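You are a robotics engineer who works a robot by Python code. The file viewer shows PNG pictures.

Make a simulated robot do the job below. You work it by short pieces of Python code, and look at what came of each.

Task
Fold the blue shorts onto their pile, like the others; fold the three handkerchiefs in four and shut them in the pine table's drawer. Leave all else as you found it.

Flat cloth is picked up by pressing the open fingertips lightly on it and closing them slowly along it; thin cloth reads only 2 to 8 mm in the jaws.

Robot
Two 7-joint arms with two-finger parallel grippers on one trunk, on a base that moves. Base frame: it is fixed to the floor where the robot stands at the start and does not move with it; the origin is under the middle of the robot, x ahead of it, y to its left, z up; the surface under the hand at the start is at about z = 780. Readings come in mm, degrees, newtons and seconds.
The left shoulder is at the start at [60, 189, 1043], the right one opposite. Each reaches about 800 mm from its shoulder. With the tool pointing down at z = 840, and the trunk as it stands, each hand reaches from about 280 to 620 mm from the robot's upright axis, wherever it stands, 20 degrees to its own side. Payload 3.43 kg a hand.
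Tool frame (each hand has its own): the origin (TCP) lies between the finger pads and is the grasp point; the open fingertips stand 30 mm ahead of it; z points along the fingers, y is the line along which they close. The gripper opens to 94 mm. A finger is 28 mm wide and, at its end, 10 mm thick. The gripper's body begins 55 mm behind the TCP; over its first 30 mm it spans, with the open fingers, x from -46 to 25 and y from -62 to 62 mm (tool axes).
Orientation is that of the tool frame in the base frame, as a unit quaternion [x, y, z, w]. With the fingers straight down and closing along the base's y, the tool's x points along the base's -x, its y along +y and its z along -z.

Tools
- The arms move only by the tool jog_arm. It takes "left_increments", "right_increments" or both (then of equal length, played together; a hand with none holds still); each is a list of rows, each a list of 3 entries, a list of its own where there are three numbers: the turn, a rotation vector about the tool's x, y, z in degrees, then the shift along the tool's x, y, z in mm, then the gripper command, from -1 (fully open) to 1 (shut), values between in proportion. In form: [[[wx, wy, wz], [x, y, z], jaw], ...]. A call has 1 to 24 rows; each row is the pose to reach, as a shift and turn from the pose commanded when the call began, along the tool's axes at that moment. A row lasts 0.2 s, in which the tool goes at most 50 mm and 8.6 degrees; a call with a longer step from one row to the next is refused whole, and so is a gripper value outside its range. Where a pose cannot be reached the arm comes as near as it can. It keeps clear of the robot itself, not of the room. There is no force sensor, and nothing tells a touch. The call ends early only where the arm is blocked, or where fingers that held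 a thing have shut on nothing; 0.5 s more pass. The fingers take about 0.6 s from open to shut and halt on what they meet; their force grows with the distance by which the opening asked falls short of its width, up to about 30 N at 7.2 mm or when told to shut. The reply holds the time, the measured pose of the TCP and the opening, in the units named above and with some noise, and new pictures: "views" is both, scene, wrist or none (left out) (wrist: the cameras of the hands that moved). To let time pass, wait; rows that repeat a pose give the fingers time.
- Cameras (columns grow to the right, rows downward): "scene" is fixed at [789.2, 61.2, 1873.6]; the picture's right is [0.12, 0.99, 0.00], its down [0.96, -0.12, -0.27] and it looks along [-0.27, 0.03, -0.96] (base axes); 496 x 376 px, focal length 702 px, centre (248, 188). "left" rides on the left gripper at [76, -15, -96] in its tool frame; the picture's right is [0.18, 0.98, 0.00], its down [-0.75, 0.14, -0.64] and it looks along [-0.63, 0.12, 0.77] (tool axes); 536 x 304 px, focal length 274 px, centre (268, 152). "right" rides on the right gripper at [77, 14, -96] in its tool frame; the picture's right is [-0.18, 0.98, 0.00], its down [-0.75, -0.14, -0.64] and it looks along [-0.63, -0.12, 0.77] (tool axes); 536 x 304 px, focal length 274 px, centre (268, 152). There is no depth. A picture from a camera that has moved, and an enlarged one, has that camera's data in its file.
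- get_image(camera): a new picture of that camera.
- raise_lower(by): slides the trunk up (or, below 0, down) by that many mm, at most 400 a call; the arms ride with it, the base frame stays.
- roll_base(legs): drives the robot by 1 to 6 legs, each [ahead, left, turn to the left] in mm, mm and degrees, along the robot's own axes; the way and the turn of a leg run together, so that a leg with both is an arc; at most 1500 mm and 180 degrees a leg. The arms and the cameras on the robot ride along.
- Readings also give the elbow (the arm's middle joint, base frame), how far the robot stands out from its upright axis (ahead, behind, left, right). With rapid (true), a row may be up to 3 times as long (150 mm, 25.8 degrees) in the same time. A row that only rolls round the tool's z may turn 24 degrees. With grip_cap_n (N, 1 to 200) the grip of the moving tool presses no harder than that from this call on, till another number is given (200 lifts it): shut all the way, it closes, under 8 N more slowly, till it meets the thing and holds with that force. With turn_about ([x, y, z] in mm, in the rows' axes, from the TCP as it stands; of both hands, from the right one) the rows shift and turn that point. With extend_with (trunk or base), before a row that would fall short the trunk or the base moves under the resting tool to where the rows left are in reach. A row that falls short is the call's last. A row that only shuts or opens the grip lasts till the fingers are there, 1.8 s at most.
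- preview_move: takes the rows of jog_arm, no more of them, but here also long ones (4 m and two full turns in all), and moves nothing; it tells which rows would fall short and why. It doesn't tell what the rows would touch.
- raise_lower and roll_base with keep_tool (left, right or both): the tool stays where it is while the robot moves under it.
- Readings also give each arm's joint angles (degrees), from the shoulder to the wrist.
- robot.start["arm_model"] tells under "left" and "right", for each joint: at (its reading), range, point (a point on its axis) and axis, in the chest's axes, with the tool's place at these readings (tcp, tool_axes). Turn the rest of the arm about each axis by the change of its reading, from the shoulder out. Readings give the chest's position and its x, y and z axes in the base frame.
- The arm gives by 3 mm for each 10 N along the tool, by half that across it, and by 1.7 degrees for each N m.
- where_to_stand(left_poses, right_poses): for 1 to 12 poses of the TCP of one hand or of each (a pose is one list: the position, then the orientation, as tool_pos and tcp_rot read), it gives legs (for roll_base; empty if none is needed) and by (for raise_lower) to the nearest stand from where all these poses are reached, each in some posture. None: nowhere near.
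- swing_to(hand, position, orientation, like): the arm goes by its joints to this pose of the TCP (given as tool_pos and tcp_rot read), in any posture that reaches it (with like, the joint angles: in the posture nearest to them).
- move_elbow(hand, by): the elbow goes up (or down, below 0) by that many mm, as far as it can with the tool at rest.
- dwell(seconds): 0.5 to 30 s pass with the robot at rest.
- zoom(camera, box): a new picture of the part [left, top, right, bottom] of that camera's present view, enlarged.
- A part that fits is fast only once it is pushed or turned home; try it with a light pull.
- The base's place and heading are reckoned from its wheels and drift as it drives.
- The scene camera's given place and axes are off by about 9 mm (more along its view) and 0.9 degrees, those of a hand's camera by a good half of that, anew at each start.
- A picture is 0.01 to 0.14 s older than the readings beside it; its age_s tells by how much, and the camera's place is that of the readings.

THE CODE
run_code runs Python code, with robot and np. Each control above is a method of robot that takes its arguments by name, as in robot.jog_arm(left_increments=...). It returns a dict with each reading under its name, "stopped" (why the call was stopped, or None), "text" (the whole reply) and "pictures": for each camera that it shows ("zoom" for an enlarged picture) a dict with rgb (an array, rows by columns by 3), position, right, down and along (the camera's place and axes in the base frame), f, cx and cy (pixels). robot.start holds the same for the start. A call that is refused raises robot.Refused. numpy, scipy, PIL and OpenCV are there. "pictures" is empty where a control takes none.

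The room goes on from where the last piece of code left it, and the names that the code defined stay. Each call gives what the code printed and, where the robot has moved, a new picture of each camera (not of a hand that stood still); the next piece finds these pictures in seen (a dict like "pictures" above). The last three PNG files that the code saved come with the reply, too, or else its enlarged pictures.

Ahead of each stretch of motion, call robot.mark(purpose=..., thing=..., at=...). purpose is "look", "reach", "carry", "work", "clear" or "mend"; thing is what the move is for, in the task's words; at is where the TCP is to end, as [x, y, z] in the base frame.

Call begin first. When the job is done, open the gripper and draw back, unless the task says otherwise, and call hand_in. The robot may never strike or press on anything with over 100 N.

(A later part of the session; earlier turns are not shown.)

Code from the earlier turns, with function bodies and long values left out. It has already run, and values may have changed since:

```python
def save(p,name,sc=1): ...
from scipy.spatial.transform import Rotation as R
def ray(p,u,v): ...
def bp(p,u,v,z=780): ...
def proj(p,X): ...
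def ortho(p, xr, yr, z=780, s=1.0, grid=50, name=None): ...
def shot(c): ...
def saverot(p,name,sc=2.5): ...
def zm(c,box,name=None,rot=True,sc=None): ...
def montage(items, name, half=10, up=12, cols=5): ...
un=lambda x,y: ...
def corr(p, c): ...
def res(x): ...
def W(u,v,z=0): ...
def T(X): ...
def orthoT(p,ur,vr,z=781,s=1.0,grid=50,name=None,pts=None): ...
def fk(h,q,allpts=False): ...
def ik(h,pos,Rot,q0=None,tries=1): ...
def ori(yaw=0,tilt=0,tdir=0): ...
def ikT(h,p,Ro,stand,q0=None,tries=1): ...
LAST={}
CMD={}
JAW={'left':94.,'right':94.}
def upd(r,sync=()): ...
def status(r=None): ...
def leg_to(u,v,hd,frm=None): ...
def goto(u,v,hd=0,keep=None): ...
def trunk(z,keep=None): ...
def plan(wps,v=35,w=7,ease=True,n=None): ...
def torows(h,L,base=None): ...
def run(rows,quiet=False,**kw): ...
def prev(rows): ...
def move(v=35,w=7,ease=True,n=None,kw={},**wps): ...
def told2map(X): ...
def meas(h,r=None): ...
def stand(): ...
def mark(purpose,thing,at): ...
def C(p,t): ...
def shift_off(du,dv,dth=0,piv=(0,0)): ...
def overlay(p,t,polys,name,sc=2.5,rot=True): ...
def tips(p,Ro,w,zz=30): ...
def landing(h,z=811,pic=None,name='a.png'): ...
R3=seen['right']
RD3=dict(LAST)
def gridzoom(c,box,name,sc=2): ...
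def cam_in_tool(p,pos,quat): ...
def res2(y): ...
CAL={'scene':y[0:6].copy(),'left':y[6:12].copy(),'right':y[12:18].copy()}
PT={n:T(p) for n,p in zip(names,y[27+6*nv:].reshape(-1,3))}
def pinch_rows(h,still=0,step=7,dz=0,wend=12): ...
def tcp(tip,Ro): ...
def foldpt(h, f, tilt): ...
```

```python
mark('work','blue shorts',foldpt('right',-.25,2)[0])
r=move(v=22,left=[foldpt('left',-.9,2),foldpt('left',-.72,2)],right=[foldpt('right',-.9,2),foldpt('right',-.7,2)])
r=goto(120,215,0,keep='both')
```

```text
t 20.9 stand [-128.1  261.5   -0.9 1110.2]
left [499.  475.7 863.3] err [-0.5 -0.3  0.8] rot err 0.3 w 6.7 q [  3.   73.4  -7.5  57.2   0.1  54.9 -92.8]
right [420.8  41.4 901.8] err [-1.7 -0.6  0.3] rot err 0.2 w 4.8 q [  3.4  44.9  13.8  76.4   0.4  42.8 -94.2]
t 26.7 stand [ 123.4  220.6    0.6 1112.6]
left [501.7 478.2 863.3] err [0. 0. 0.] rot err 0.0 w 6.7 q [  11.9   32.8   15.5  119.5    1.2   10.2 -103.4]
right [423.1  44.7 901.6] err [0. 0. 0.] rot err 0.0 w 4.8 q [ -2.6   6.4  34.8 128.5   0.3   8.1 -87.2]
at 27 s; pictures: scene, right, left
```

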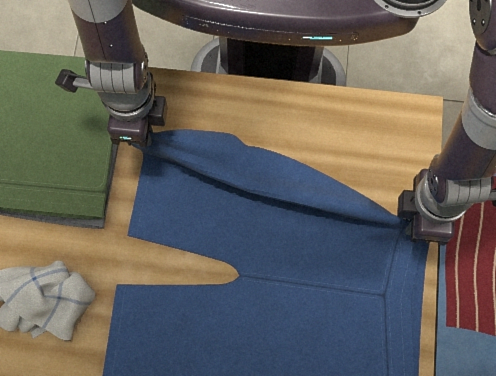

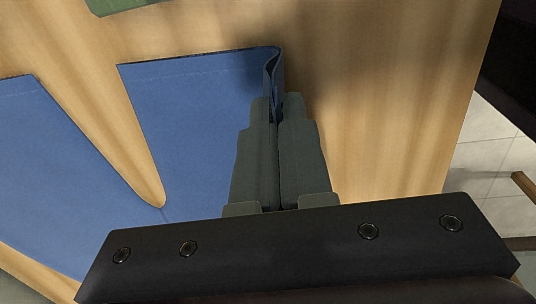

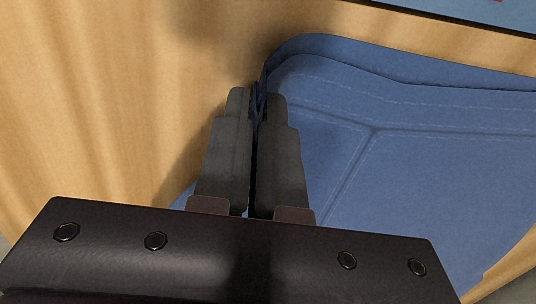

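```python
def three(ur,vr,z=780,sc=1.5,pts=None,cs=('scene','left','right'),src=None):
    src=src or {c:shot(c) for c in cs}
    for c,nm in zip(cs,'abc'): orthoT(C(src[c],c),ur,vr,z=z,s=sc,name=nm+'.png',pts=pts)
    return src
src=three((230,950),(-100,650),pts=list(PT.values()))
```

```text
at 27 s; pictures: a.png, b.png, c.png
```

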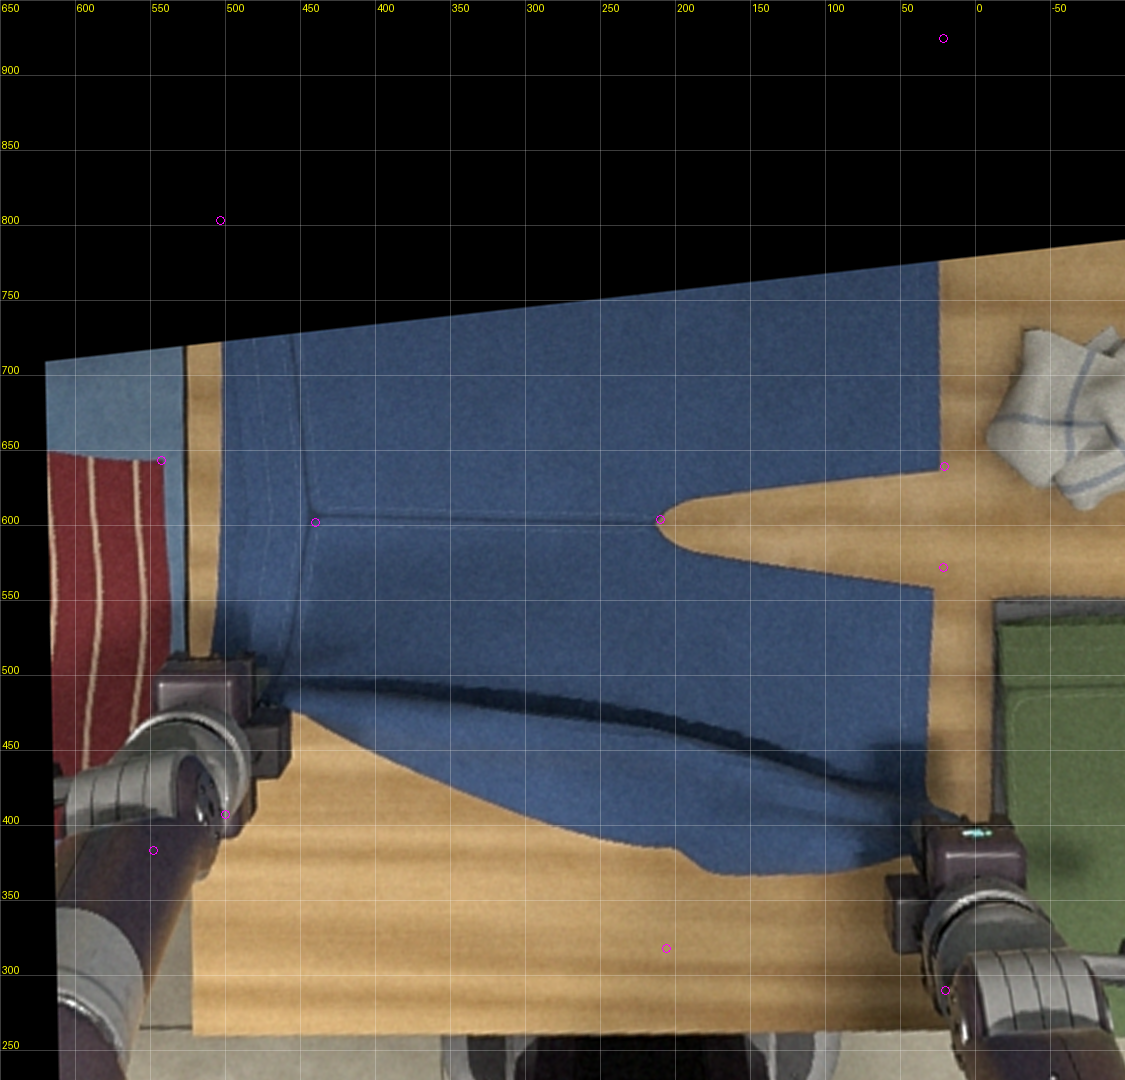

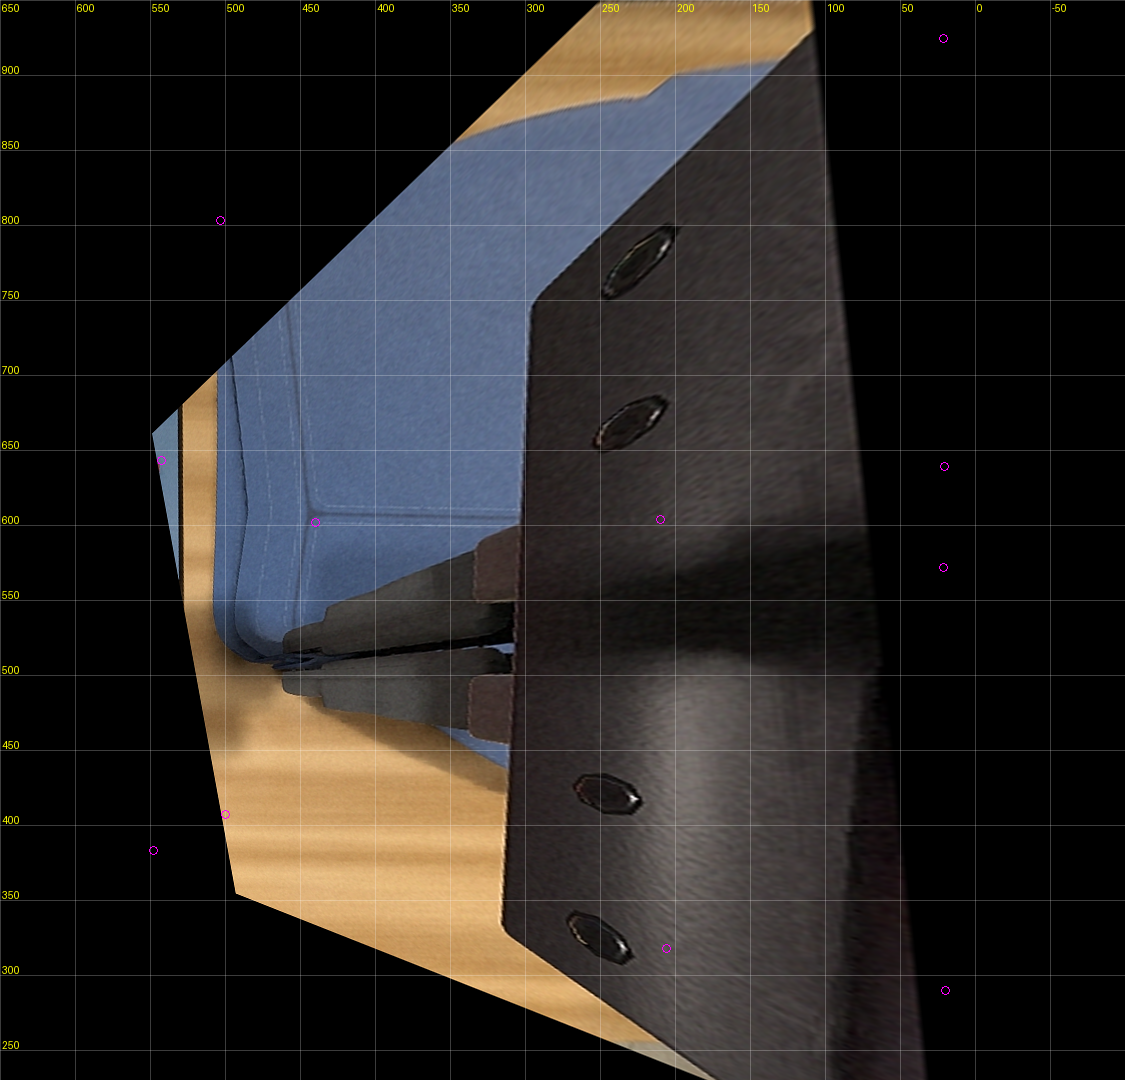

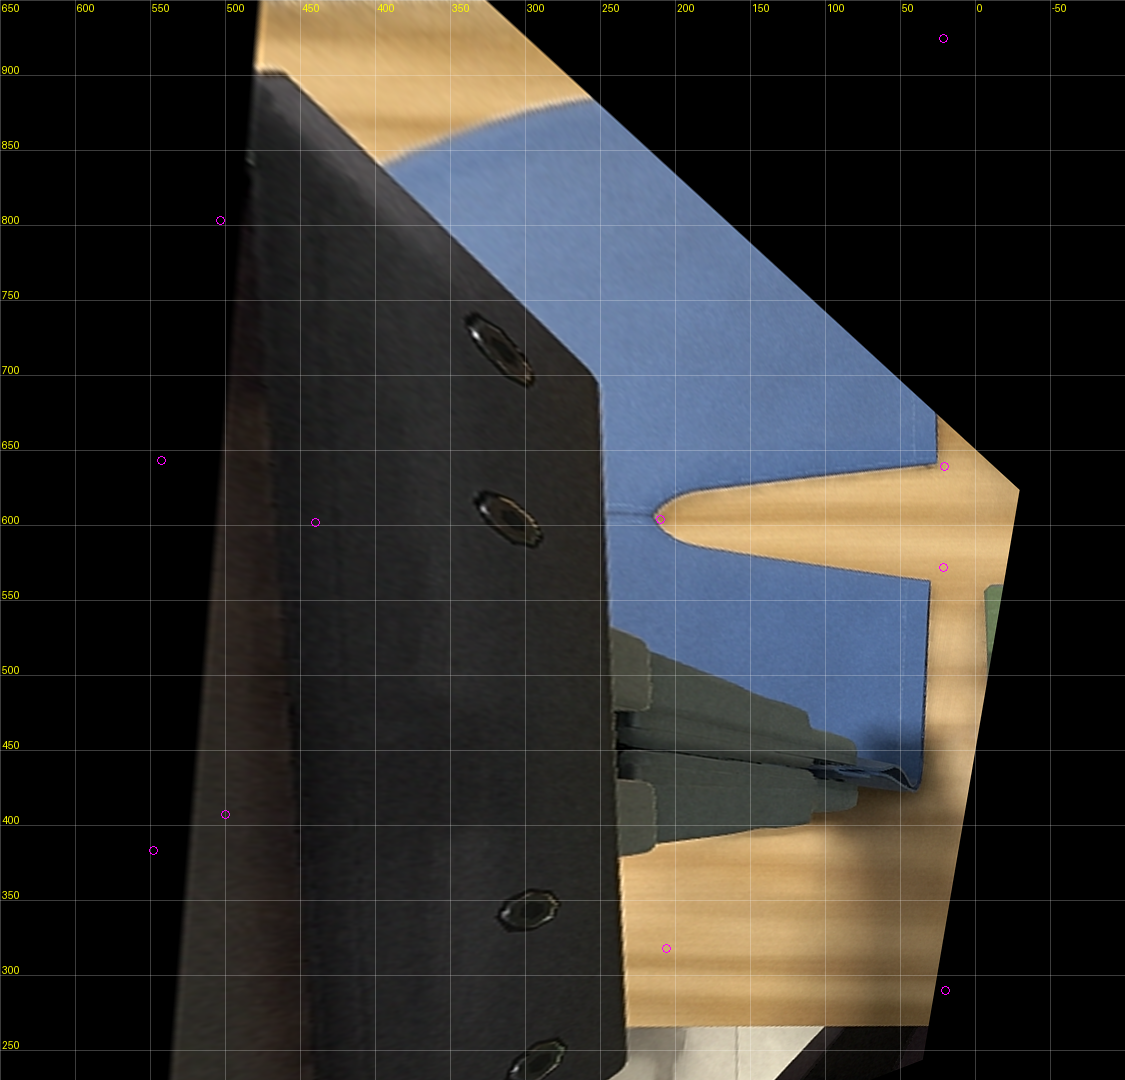

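```python
shift_off(-2,-3)
oL=ori(-90,2);oR=ori(90,2)
mark('work','blue shorts',(656,42,1038))
r=move(v=26,left=[(tcp((528,476,781+86),oL),),(tcp((551,476,781+109),oL),)],right=[(tcp((484,42,781+165),oR),),(tcp((546,42,781+227),oR),)])
st=stand();r=goto(st[0]+112,st[1],st[2])
```

```text
t 28.9 stand [ 121.3  217.6    0.6 1112.6]
left [549.8 475.9 919.5] err [-0.2 -0.1 -0.5] rot err 0.1 w 6.7 q [  10.3   31.     8.8  112.2    0.2   25.9 -100.8]
right [ 545.5   42.4 1037.6] err [ 0.5  0.4 -0.4] rot err 0.2 w 4.8 q [ -1.7  10.6  14.9 106.1   0.   46.3 -87.7]
t 30.8 stand [ 228.4  216.4    0.5 1112.5]
left [656.4 475.9 920. ] err [0. 0. 0.] rot err 0.0 w 6.7 q [  10.3   31.     8.9  112.3    0.3   25.8 -100.8]
right [ 651.8   42.1 1037.7] err [0. 0. 0.] rot err 0.0 w 4.8 q [ -1.7  10.4  15.  106.3  -0.1  46.1 -87.7]
at 31 s; pictures: scene, right, left
```

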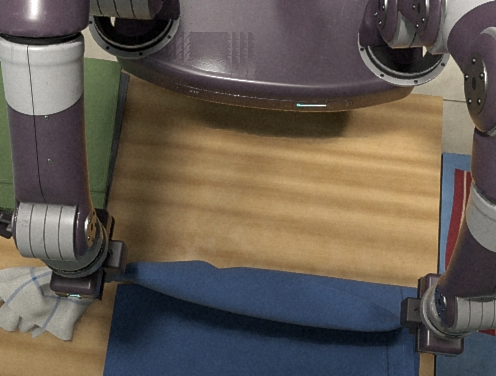

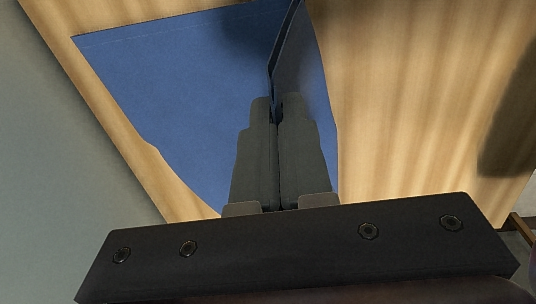

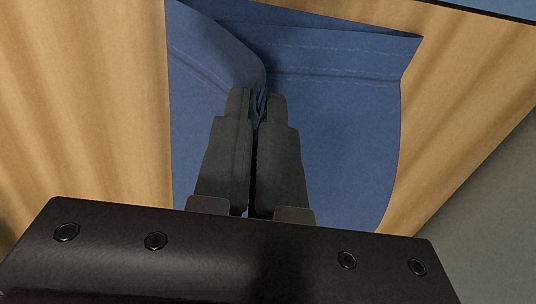

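```python
src=three((500,1000),(-100,650),z=781,pts=list(PT.values()),src=seen)
print(T(bp(C(seen['right'],'right'),72,37,782)),T(bp(C(seen['left'],'left'),423,37,783)))
```

```text
[920.7  22.9 782. ] [794.9 502.8 783. ]
at 31 s; pictures: a.png, b.png, c.png
```

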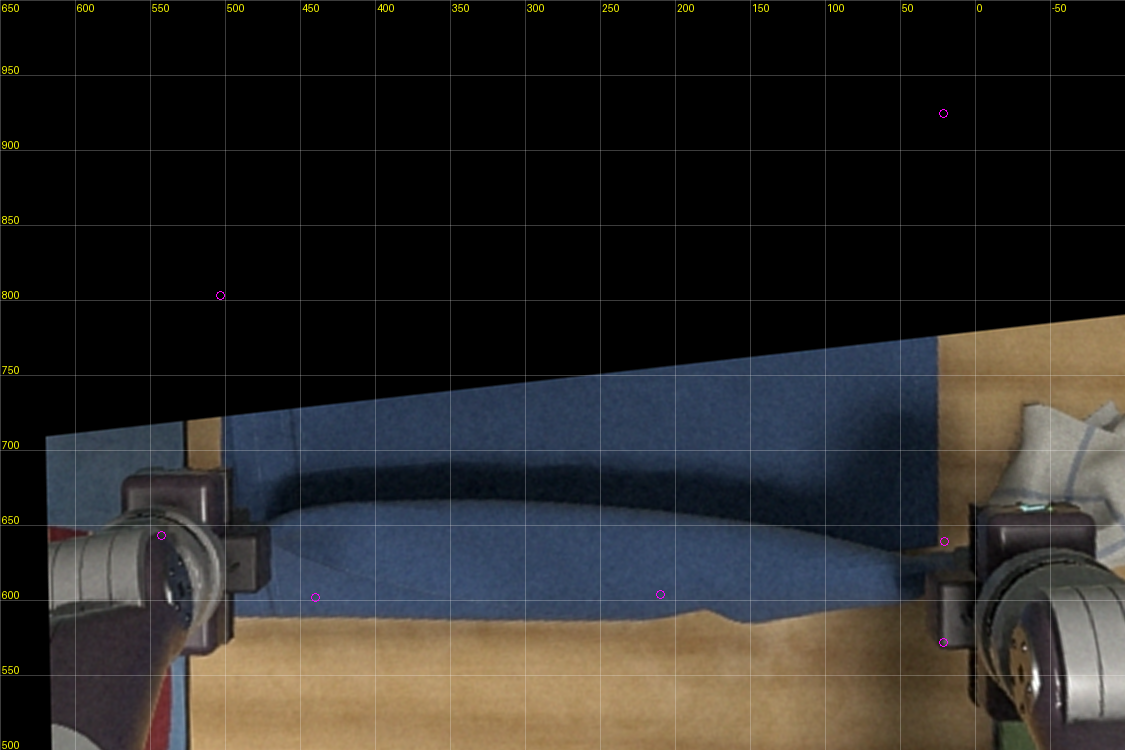

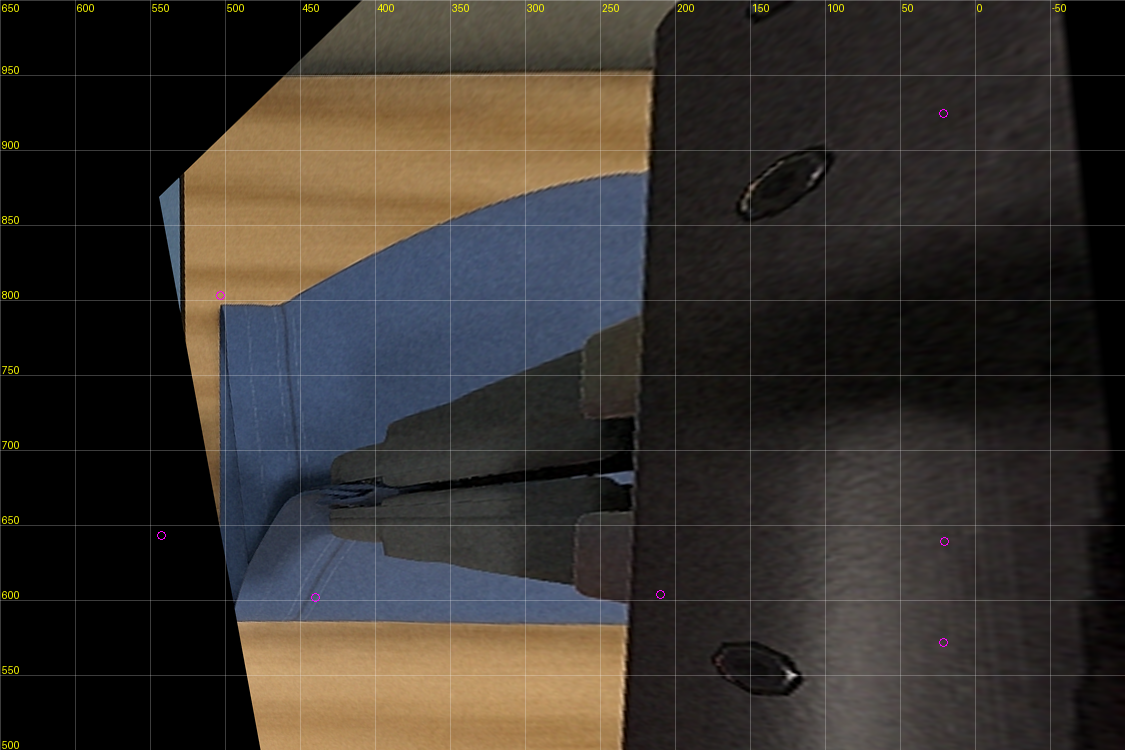

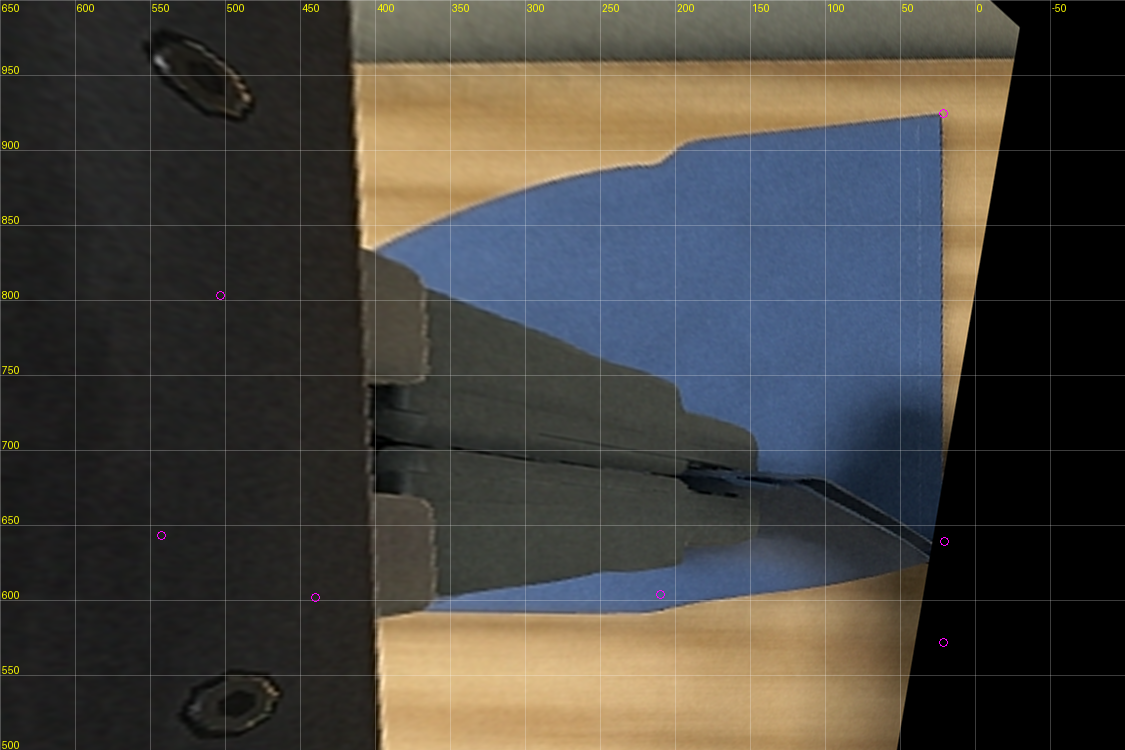

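```python
oR2=ori(90,10)
rows=plan({'left':[(tcp((700,477,781+68),oL),oL),(tcp((728,478,781+28),oL),),(tcp((736,478,781+10),oL),)],
 'right':[(tcp((760,43,781+130),ori(90,6)),ori(90,6)),(tcp((838,44,781+45),oR2),oR2),(tcp((861,44,781+10),oR2),)]},v=[26,24,14])
prev(rows)
mark('work','blue shorts',rows['right'][-1][0])
r=run(rows)
```

```text
15 rows: every row is in reach
t 35.6 stand [ 228.3  216.4    0.5 1112.6]
left [735.1 477.9 821.1] err [ 0.2 -0.1  0.1] rot err 0.4 w 6.7 q [  8.7  54.1   8.1  89.4   0.1  26.3 -99. ]
right [856.6  44.1 820.2] err [ 0.8  0.1 -0.3] rot err 0.3 w 4.8 q [ -1.2  65.8  10.4  56.6  -0.2  37.2 -88.2]
at 36 s; pictures: scene, right, left
```

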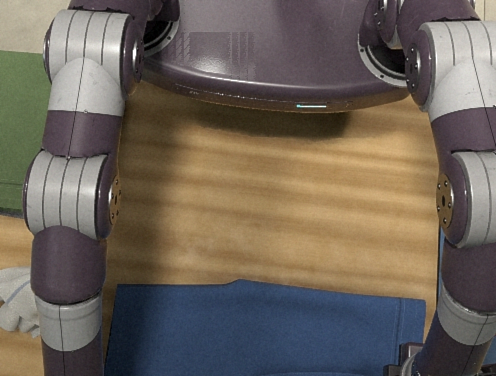

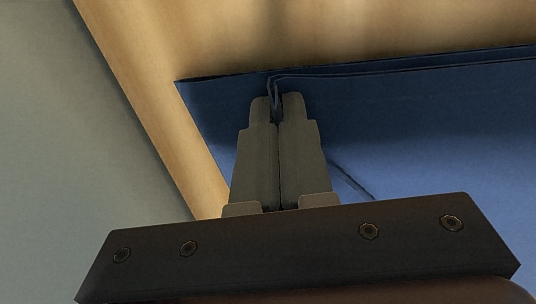

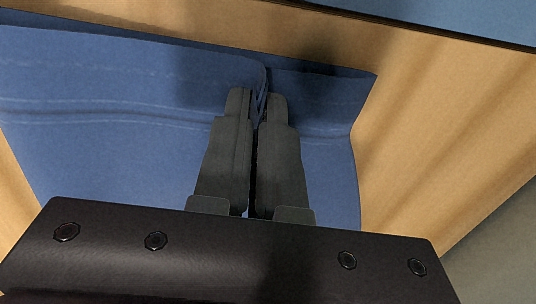

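```python
pl,_=CMD['left'];pr,_=CMD['right']
mark('clear','blue shorts',pr+[10,0,90])
rows=plan({'left':[(pl+[22,0,3],None,48),(pl+[50,0,14],None,48),(pl+[55,0,60],None,48),(pl+[40,0,110],None,60)],
 'right':[(pr+[18,0,4],None,40),(pr+[36,0,14],None,40),(pr+[34,0,55],None,40),(pr+[10,0,100],ori(90,14),55)]},v=[8,10,20,25])
prev(rows);r=run(rows)
```

```text
12 rows: every row is in reach
t 39.2 stand [ 228.3  216.4    0.5 1112.5]
left [775.8 478.2 930.4] err [ 0.9  0.2 -0.6] rot err 0.4 w 61.0 q [  8.2  48.1   1.4  83.3   0.7  45.1 -99.3]
right [866.7  44.3 919.9] err [ 0.9  0.3 -0.6] rot err 0.2 w 55.9 q [ -1.2  53.3   9.4  62.9  -0.5  40.4 -87.9]
at 39 s; pictures: scene, right, left
```

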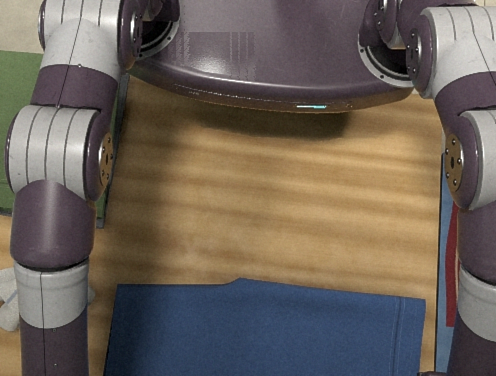

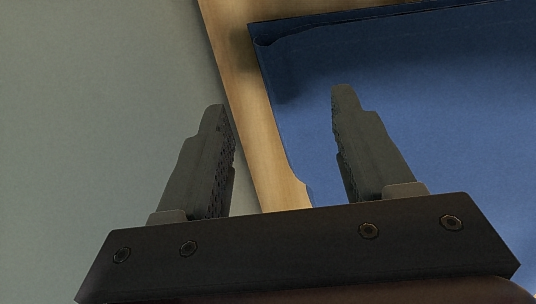

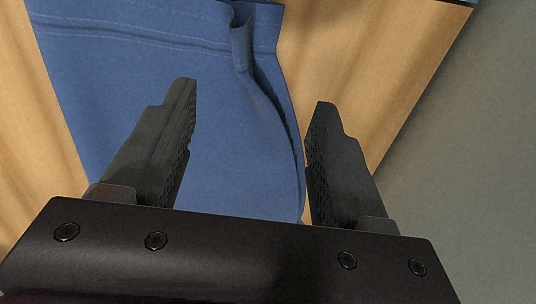

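```python
z=zm('left',(180,0,340,130),'a.png',sc=2.2);z=zm('right',(220,0,380,110),'b.png',sc=2.2)
orthoT(C(seen['left'],'left'),(560,960),(150,560),z=785,s=2.2,name='c.png')
```

```text
at 39 s; pictures: a.png, b.png, c.png
```

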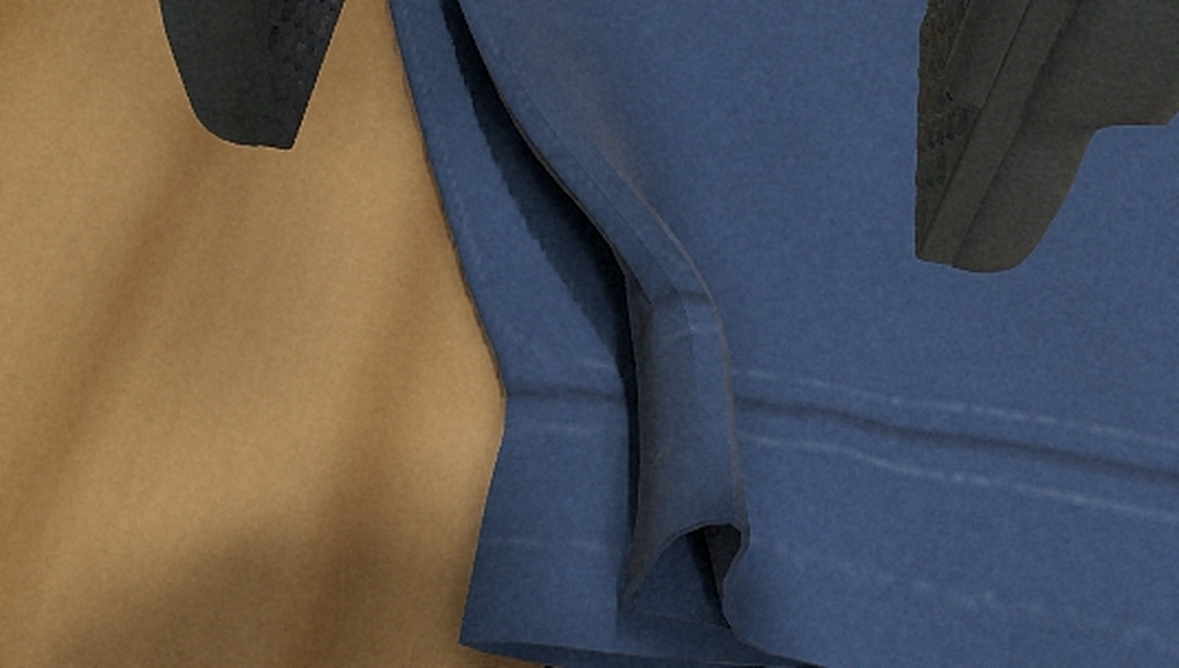

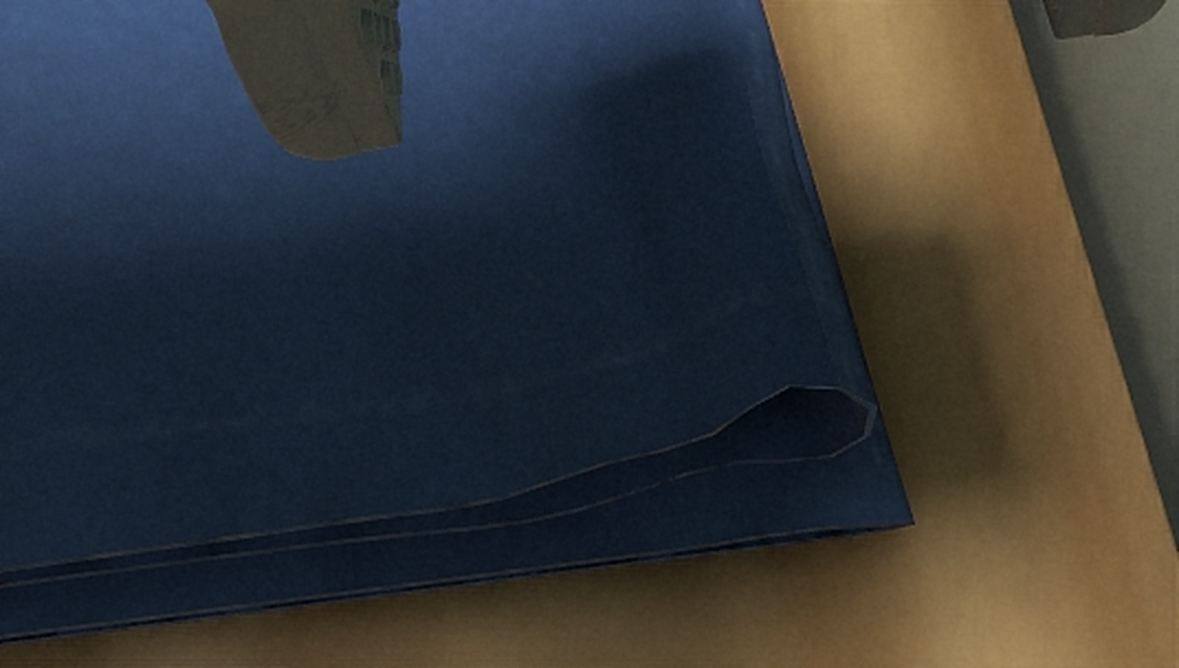

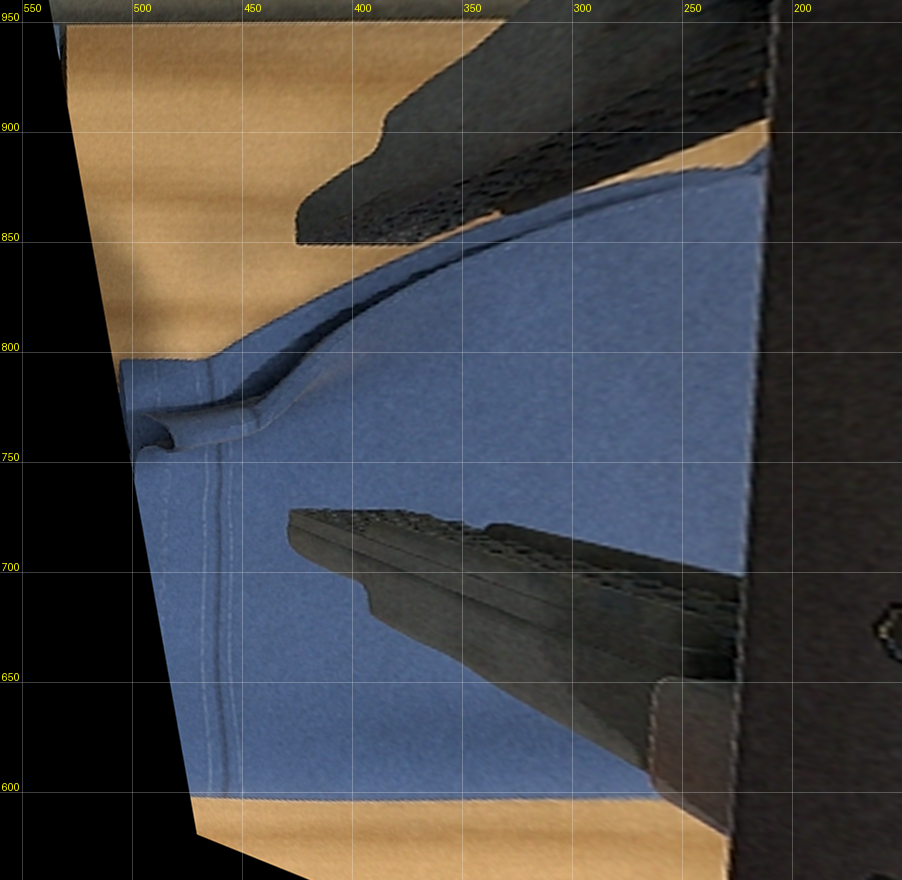

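```python
mark('mend','waistband corner of the blue shorts',(810,474,819))
r=move(v=[25,18,12,12,22],left=[((728,474,860),None,14),((728,474,821),),((775,474,819),),((808,474,819),),((800,470,915),None,60)])
z=zm('left',(150,0,340,130),'a.png',sc=2.2)
```

```text
t 43.3 stand [ 228.3  216.4    0.5 1112.5]
left [800.1 470.1 915. ] err [ 0.1  0.1 -0. ] rot err 0.4 w 59.6 q [  6.8  53.4   1.6  75.4   0.4  47.3 -97.2]
right [866.6  44.2 919.8] err [ 0.8  0.2 -0.7] rot err 0.2 w 55.9 q [ -1.2  53.3   9.3  62.8  -0.5  40.4 -87.9]
at 43 s; pictures: scene, left, a.png
```

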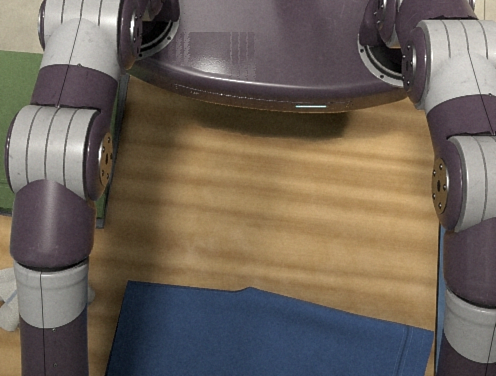

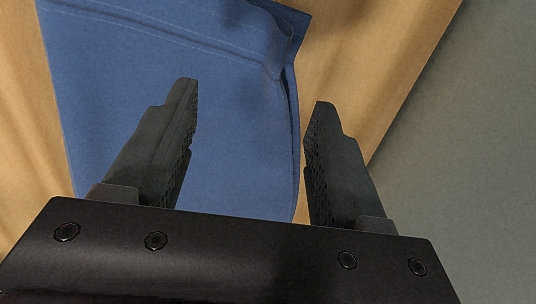

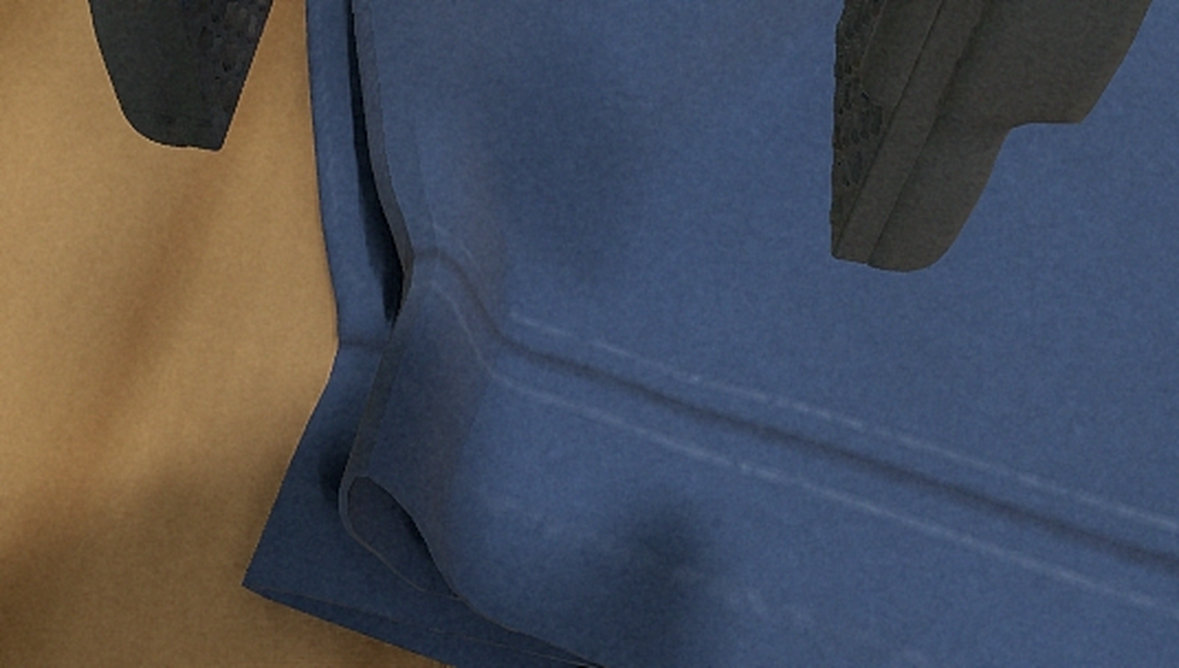

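```python
src=three((560,980),(-50,600),z=783,sc=1.9)
```

```text
at 43 s; pictures: a.png, b.png, c.png
```

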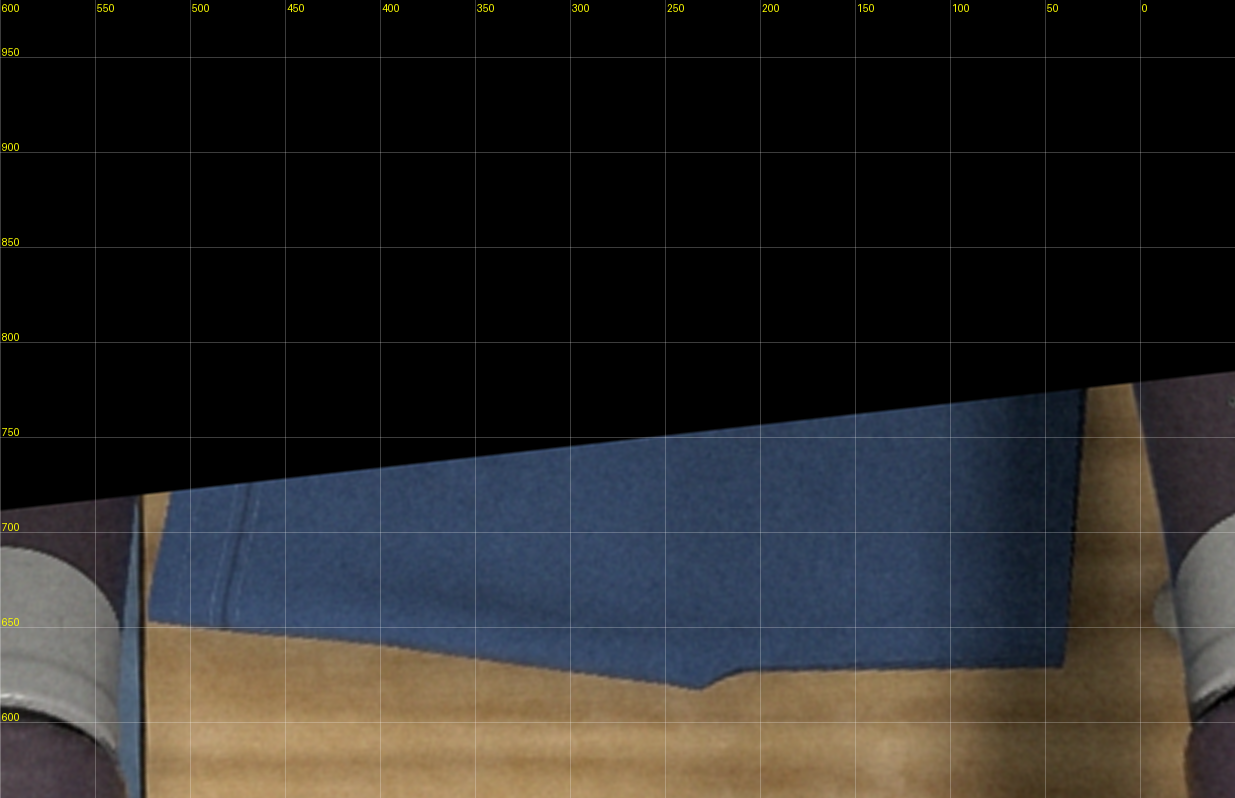

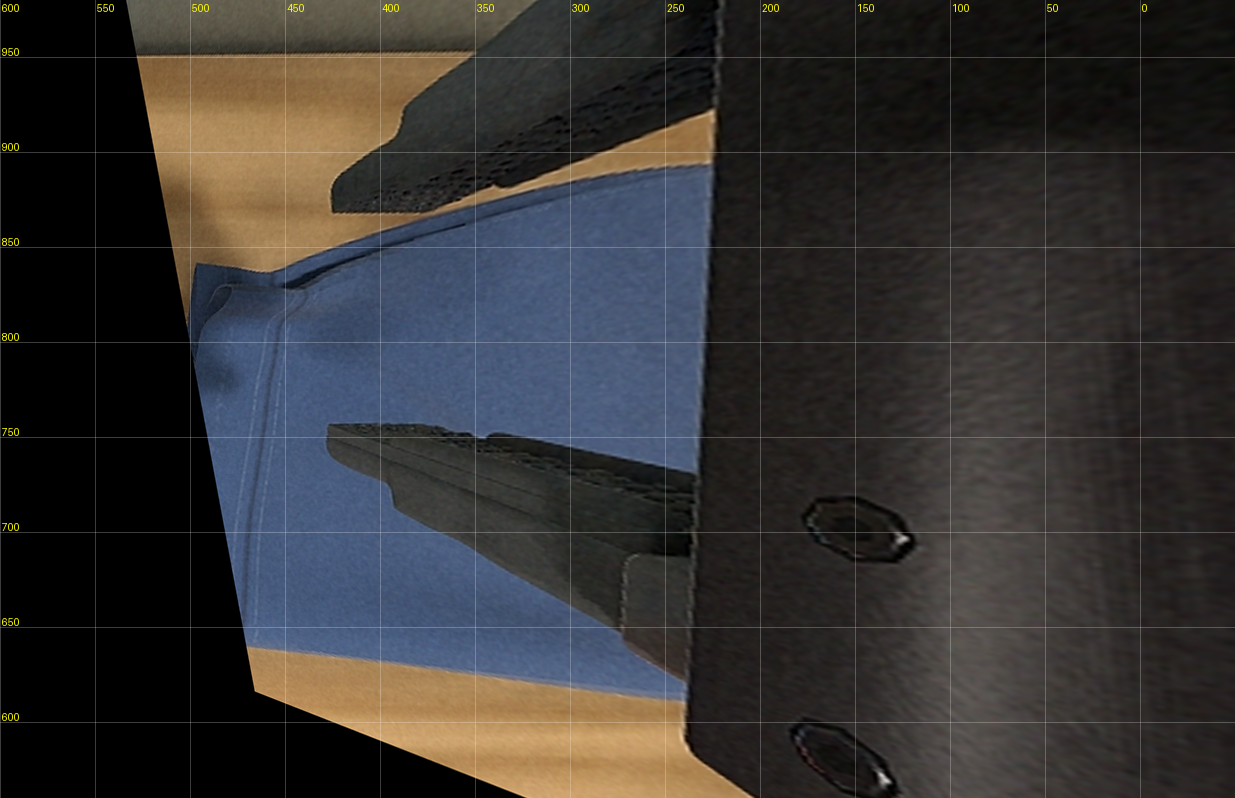

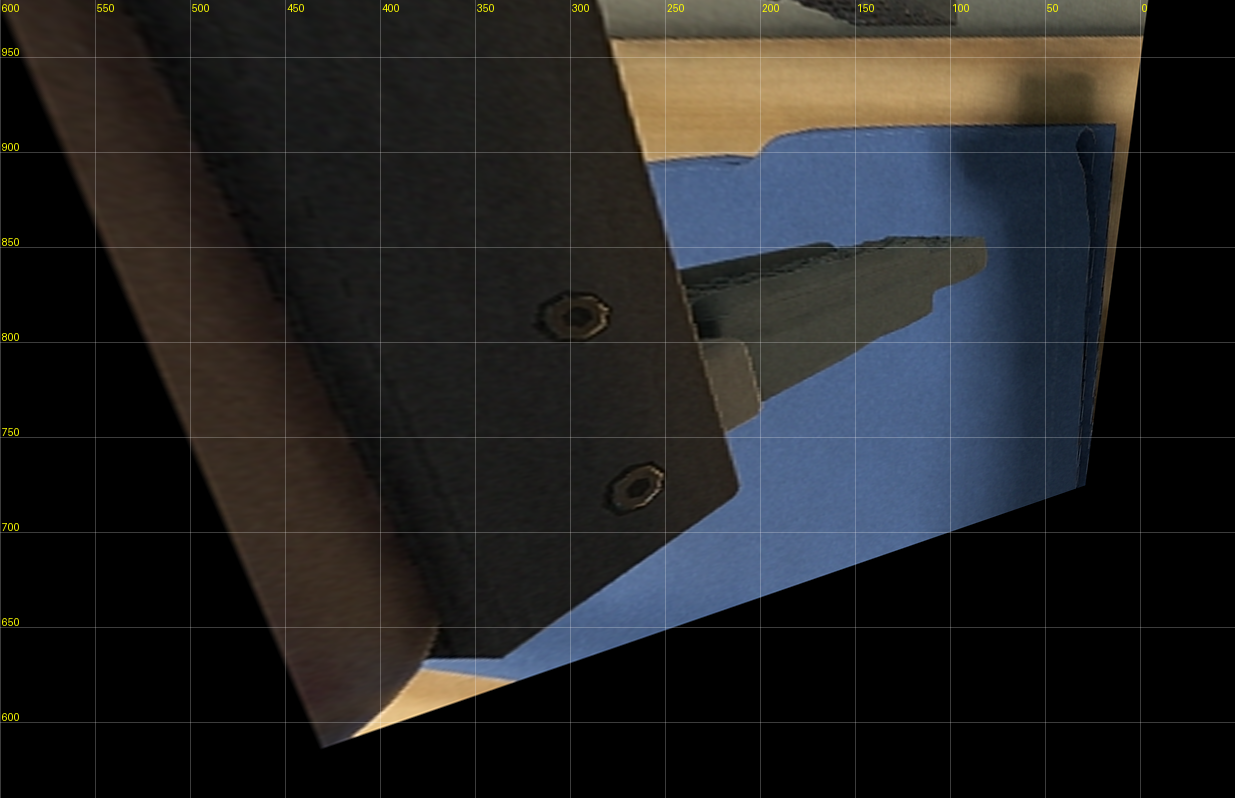

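```python
ang=-6.3;a_=np.array([-np.sin(np.radians(ang)),np.cos(np.radians(ang)),0]);b_=np.array([a_[1],-a_[0],0])
F0=np.array([617,231,0])+15*a_;gL=F0+32*b_;gR=F0+250*b_;print(gL,gR)
oF=ori(ang)
rows=plan({'left':[(gL+[20,100,900],ori(-40),80),(gL+[0,0,845],oF,84)],'right':[(gR+[0,-60,900],ori(35,8),80),(gR+[0,0,845],ori(ang,8),84)]})
prev(rows)
for st in[stand(),(250,100,15,1112),(265,110,15,1112),(265,120,20,1112)]:
    print(st,[(ikT(h,g+[0,0,812],oF,st,[0,50,5,80,0,30,0])) for h,g in(('left',gL),('right',gR))])
```

```text
[650.5 242.4   0. ] [867.1 218.5   0. ]
16 rows: right hand would fall short: row 14, 15, 16 (row 14: joint 6 at its end (1 is at the shoulder); short by 7.0 mm and 3.0 degrees; no clear posture reaches the last pose from here; it does with the base 100.0 mm ahead and 0.0 to the left; it does with the tool turned by [6.0, -13.0, 1.0] degrees about the base axes; with extend_with the robot looks for a place from which the rows are in reach)
[ 228.3  216.4    0.5 1112.5] [(array([-24.7,  47.6,  16. ,  96.9,   0.2,  19.6,  17.7]), np.float64(0.002475449848427081)), (array([-17.8,  89.2, -12.3,  42.5,  -0. ,  55. ,  24.6]), np.float64(23.6287974711153))]
(250, 100, 15, 1112) [(array([-23. ,  47. ,  16.3,  97.7,   0.2,  19. ,   1.5]), np.float64(0.0013788804669300392)), (array([-14.3,  86.8, -12.3,  47.8,  -0. ,  55. ,  35.6]), np.float64(11.622495856620388))]
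(265, 110, 15, 1112) [(array([-24.8,  45.3,  17.5, 100.4,   0.2,  16.8,   3.3]), np.float64(0.0016769652252668669)), (array([-14.2,  85. , -12.3,  51.7,  -0. ,  55. ,  35.5]), np.float64(2.5682228235082745))]
(265, 120, 20, 1112) [(array([-30.8,  47.7,  15.8,  96.6,   0.2,  20. ,   4.3]), np.float64(0.0015169014023272117)), (array([-8.1, 74.8, -0.8, 56.2, -0. , 49.9, 34.4]), np.float64(0.00428176657456588))]
at 43 s; pictures: scene
```

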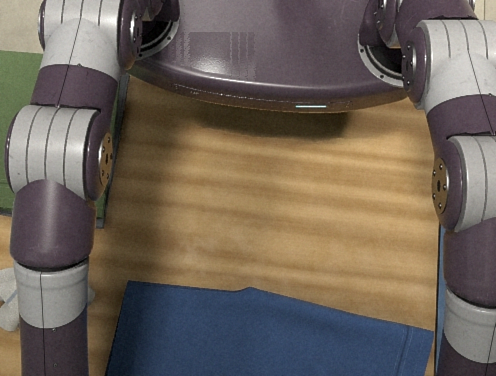

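```python
q=corr(R3,CAL['right']);bx,by,bh=RD3['robot x, y, heading'];Rb=R.from_euler('z',-bh,degrees=True)
for nm,uv in{'col corner':(502,88),'col edge':(533,8),'base front':(367,50),'base side':(460,113)}.items():
    print(nm,[Rb.apply(bp(q,*uv,z)-[bx,by,0]) for z in(170,205,240)])
for st in[(250,125,24,1130),(240,130,25,1130)]:
    print(st,[(ikT(h,g+[0,0,812],oF,st,[0,50,5,80,0,30,0])) for h,g in(('left',gL),('right',gR))])
```

```text
col corner [array([-155.7,  175.2,  170. ]), array([-128.9,  153.9,  205. ]), array([-102. ,  132.6,  240. ])]
col edge [array([-154.5,  -38.9,  170. ]), array([-127.7,  -50.4,  205. ]), array([-100.9,  -61.9,  240. ])]
base front [array([235.3,   2.7, 170. ]), array([244.3, -10.7, 205. ]), array([253.2, -24.1, 240. ])]
base side [array([-59.5, 246.3, 170. ]), array([-37. , 221.8, 205. ]), array([-14.5, 197.2, 240. ])]
(250, 125, 24, 1130) [(array([-34.6,  54.3,  13.5,  88.7,   0.2,  23.5,   4.1]), np.float64(0.001138428262834852)), (array([-2.6, 76.7, -0.5, 55.5, -0. , 48.3, 32.9]), np.float64(0.004288833110910621))]
(240, 130, 25, 1130) [(array([-35.8,  56.4,  12.1,  85.4,   0.2,  26.1,   4.4]), np.float64(0.0010075804120655222)), (array([-0.6, 77.8, -1. , 54. , -0. , 49.3, 31.9]), np.float64(0.004614422990938015))]
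at 43 s; pictures: none, as the robot has not moved
```

```python
mark('reach','blue shorts',gR+[0,0,835])
rows=plan({'left':[((665,300,895),ori(-25),84)],'right':[((852,140,895),ori(15,12),84)]})
r=prev(rows)
if 'every row' in r['text']:
    run(rows);r=goto(240,130,25,keep='both')
    rows=plan({'left':[(gL+[2,8,865],oF),(gL+[0,0,838],)],'right':[(gR+[-2,-10,865],oF),(gR+[0,0,838],)]},v=[28,18])
    r=prev(rows)
    if 'every row' in r['text']: run(rows)
```

```text
13 rows: every row is in reach
t 46.4 stand [ 228.3  216.4    0.5 1112.5]
left [665.4 299.5 894.8] err [ 0.4 -0.5 -0.2] rot err 0.2 w 83.6 q [-16.4  34.7  13.5 103.6  -0.3  28.   -8.6]
right [853.2 139.6 894.6] err [ 1.2 -0.4 -0.4] rot err 0.2 w 82.9 q [-11.6  56.5  10.3  59.9  -3.6  41.5  -0.4]
t 50.3 stand [ 240.2  126.1   23.9 1112.5]
left [669.7 289.4 894.8] err [0. 0. 0.] rot err 0.0 w 83.6 q [-28.3  43.9   9.2  89.4   0.4  37.5 -21.8]
right [853.  126.3 894.4] err [0. 0. 0.] rot err 0.0 w 82.9 q [ 5.1 40.6 20.1 79.1 -8.8 29.  12. ]
7 rows: every row is in reach
t 52.8 stand [ 240.1  126.1   23.9 1112.5]
left [649.9 242.7 837.9] err [-0.5  0.3 -0.1] rot err 0.3 w 83.6 q [-35.   48.2  13.2  89.5  -0.8  28.7   5.5]
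right [866.6 219.2 838. ] err [-0.6  0.7 -0. ] rot err 0.4 w 82.9 q [-2.2 67.6  8.2 50.8 -0.4 53.1 32.7]
at 53 s; pictures: scene, right, left
```

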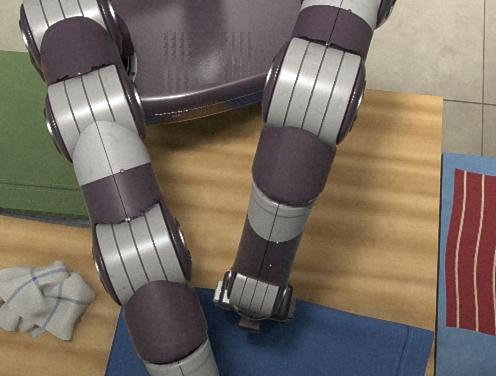

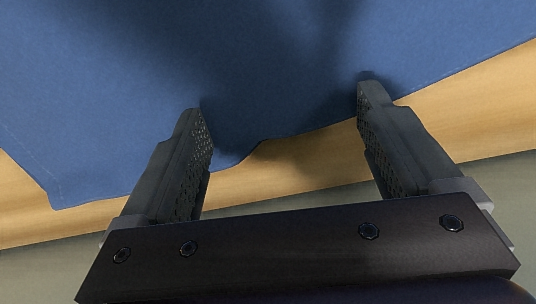

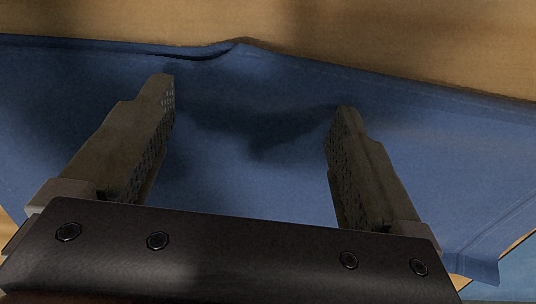

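```python
def fpts(h,z=812):
    p,Ro=meas(h);p=p.copy();p[2]=z
    return [a for t in tips(p,Ro,LAST[h+'_grip_width']) for a in t]
orthoT(C(seen['left'],'left'),(570,800),(60,420),z=787,s=3,name='a.png',pts=fpts('left'),grid=25)
orthoT(C(seen['right'],'right'),(790,1000),(0,400),z=784,s=3,name='b.png',pts=fpts('right'),grid=25)
orthoT(C(seen['scene'],'scene'),(570,800),(60,420),z=787,s=3,name='c.png',pts=fpts('left'),grid=25)
```

```text
at 53 s; pictures: a.png, b.png, c.png
```

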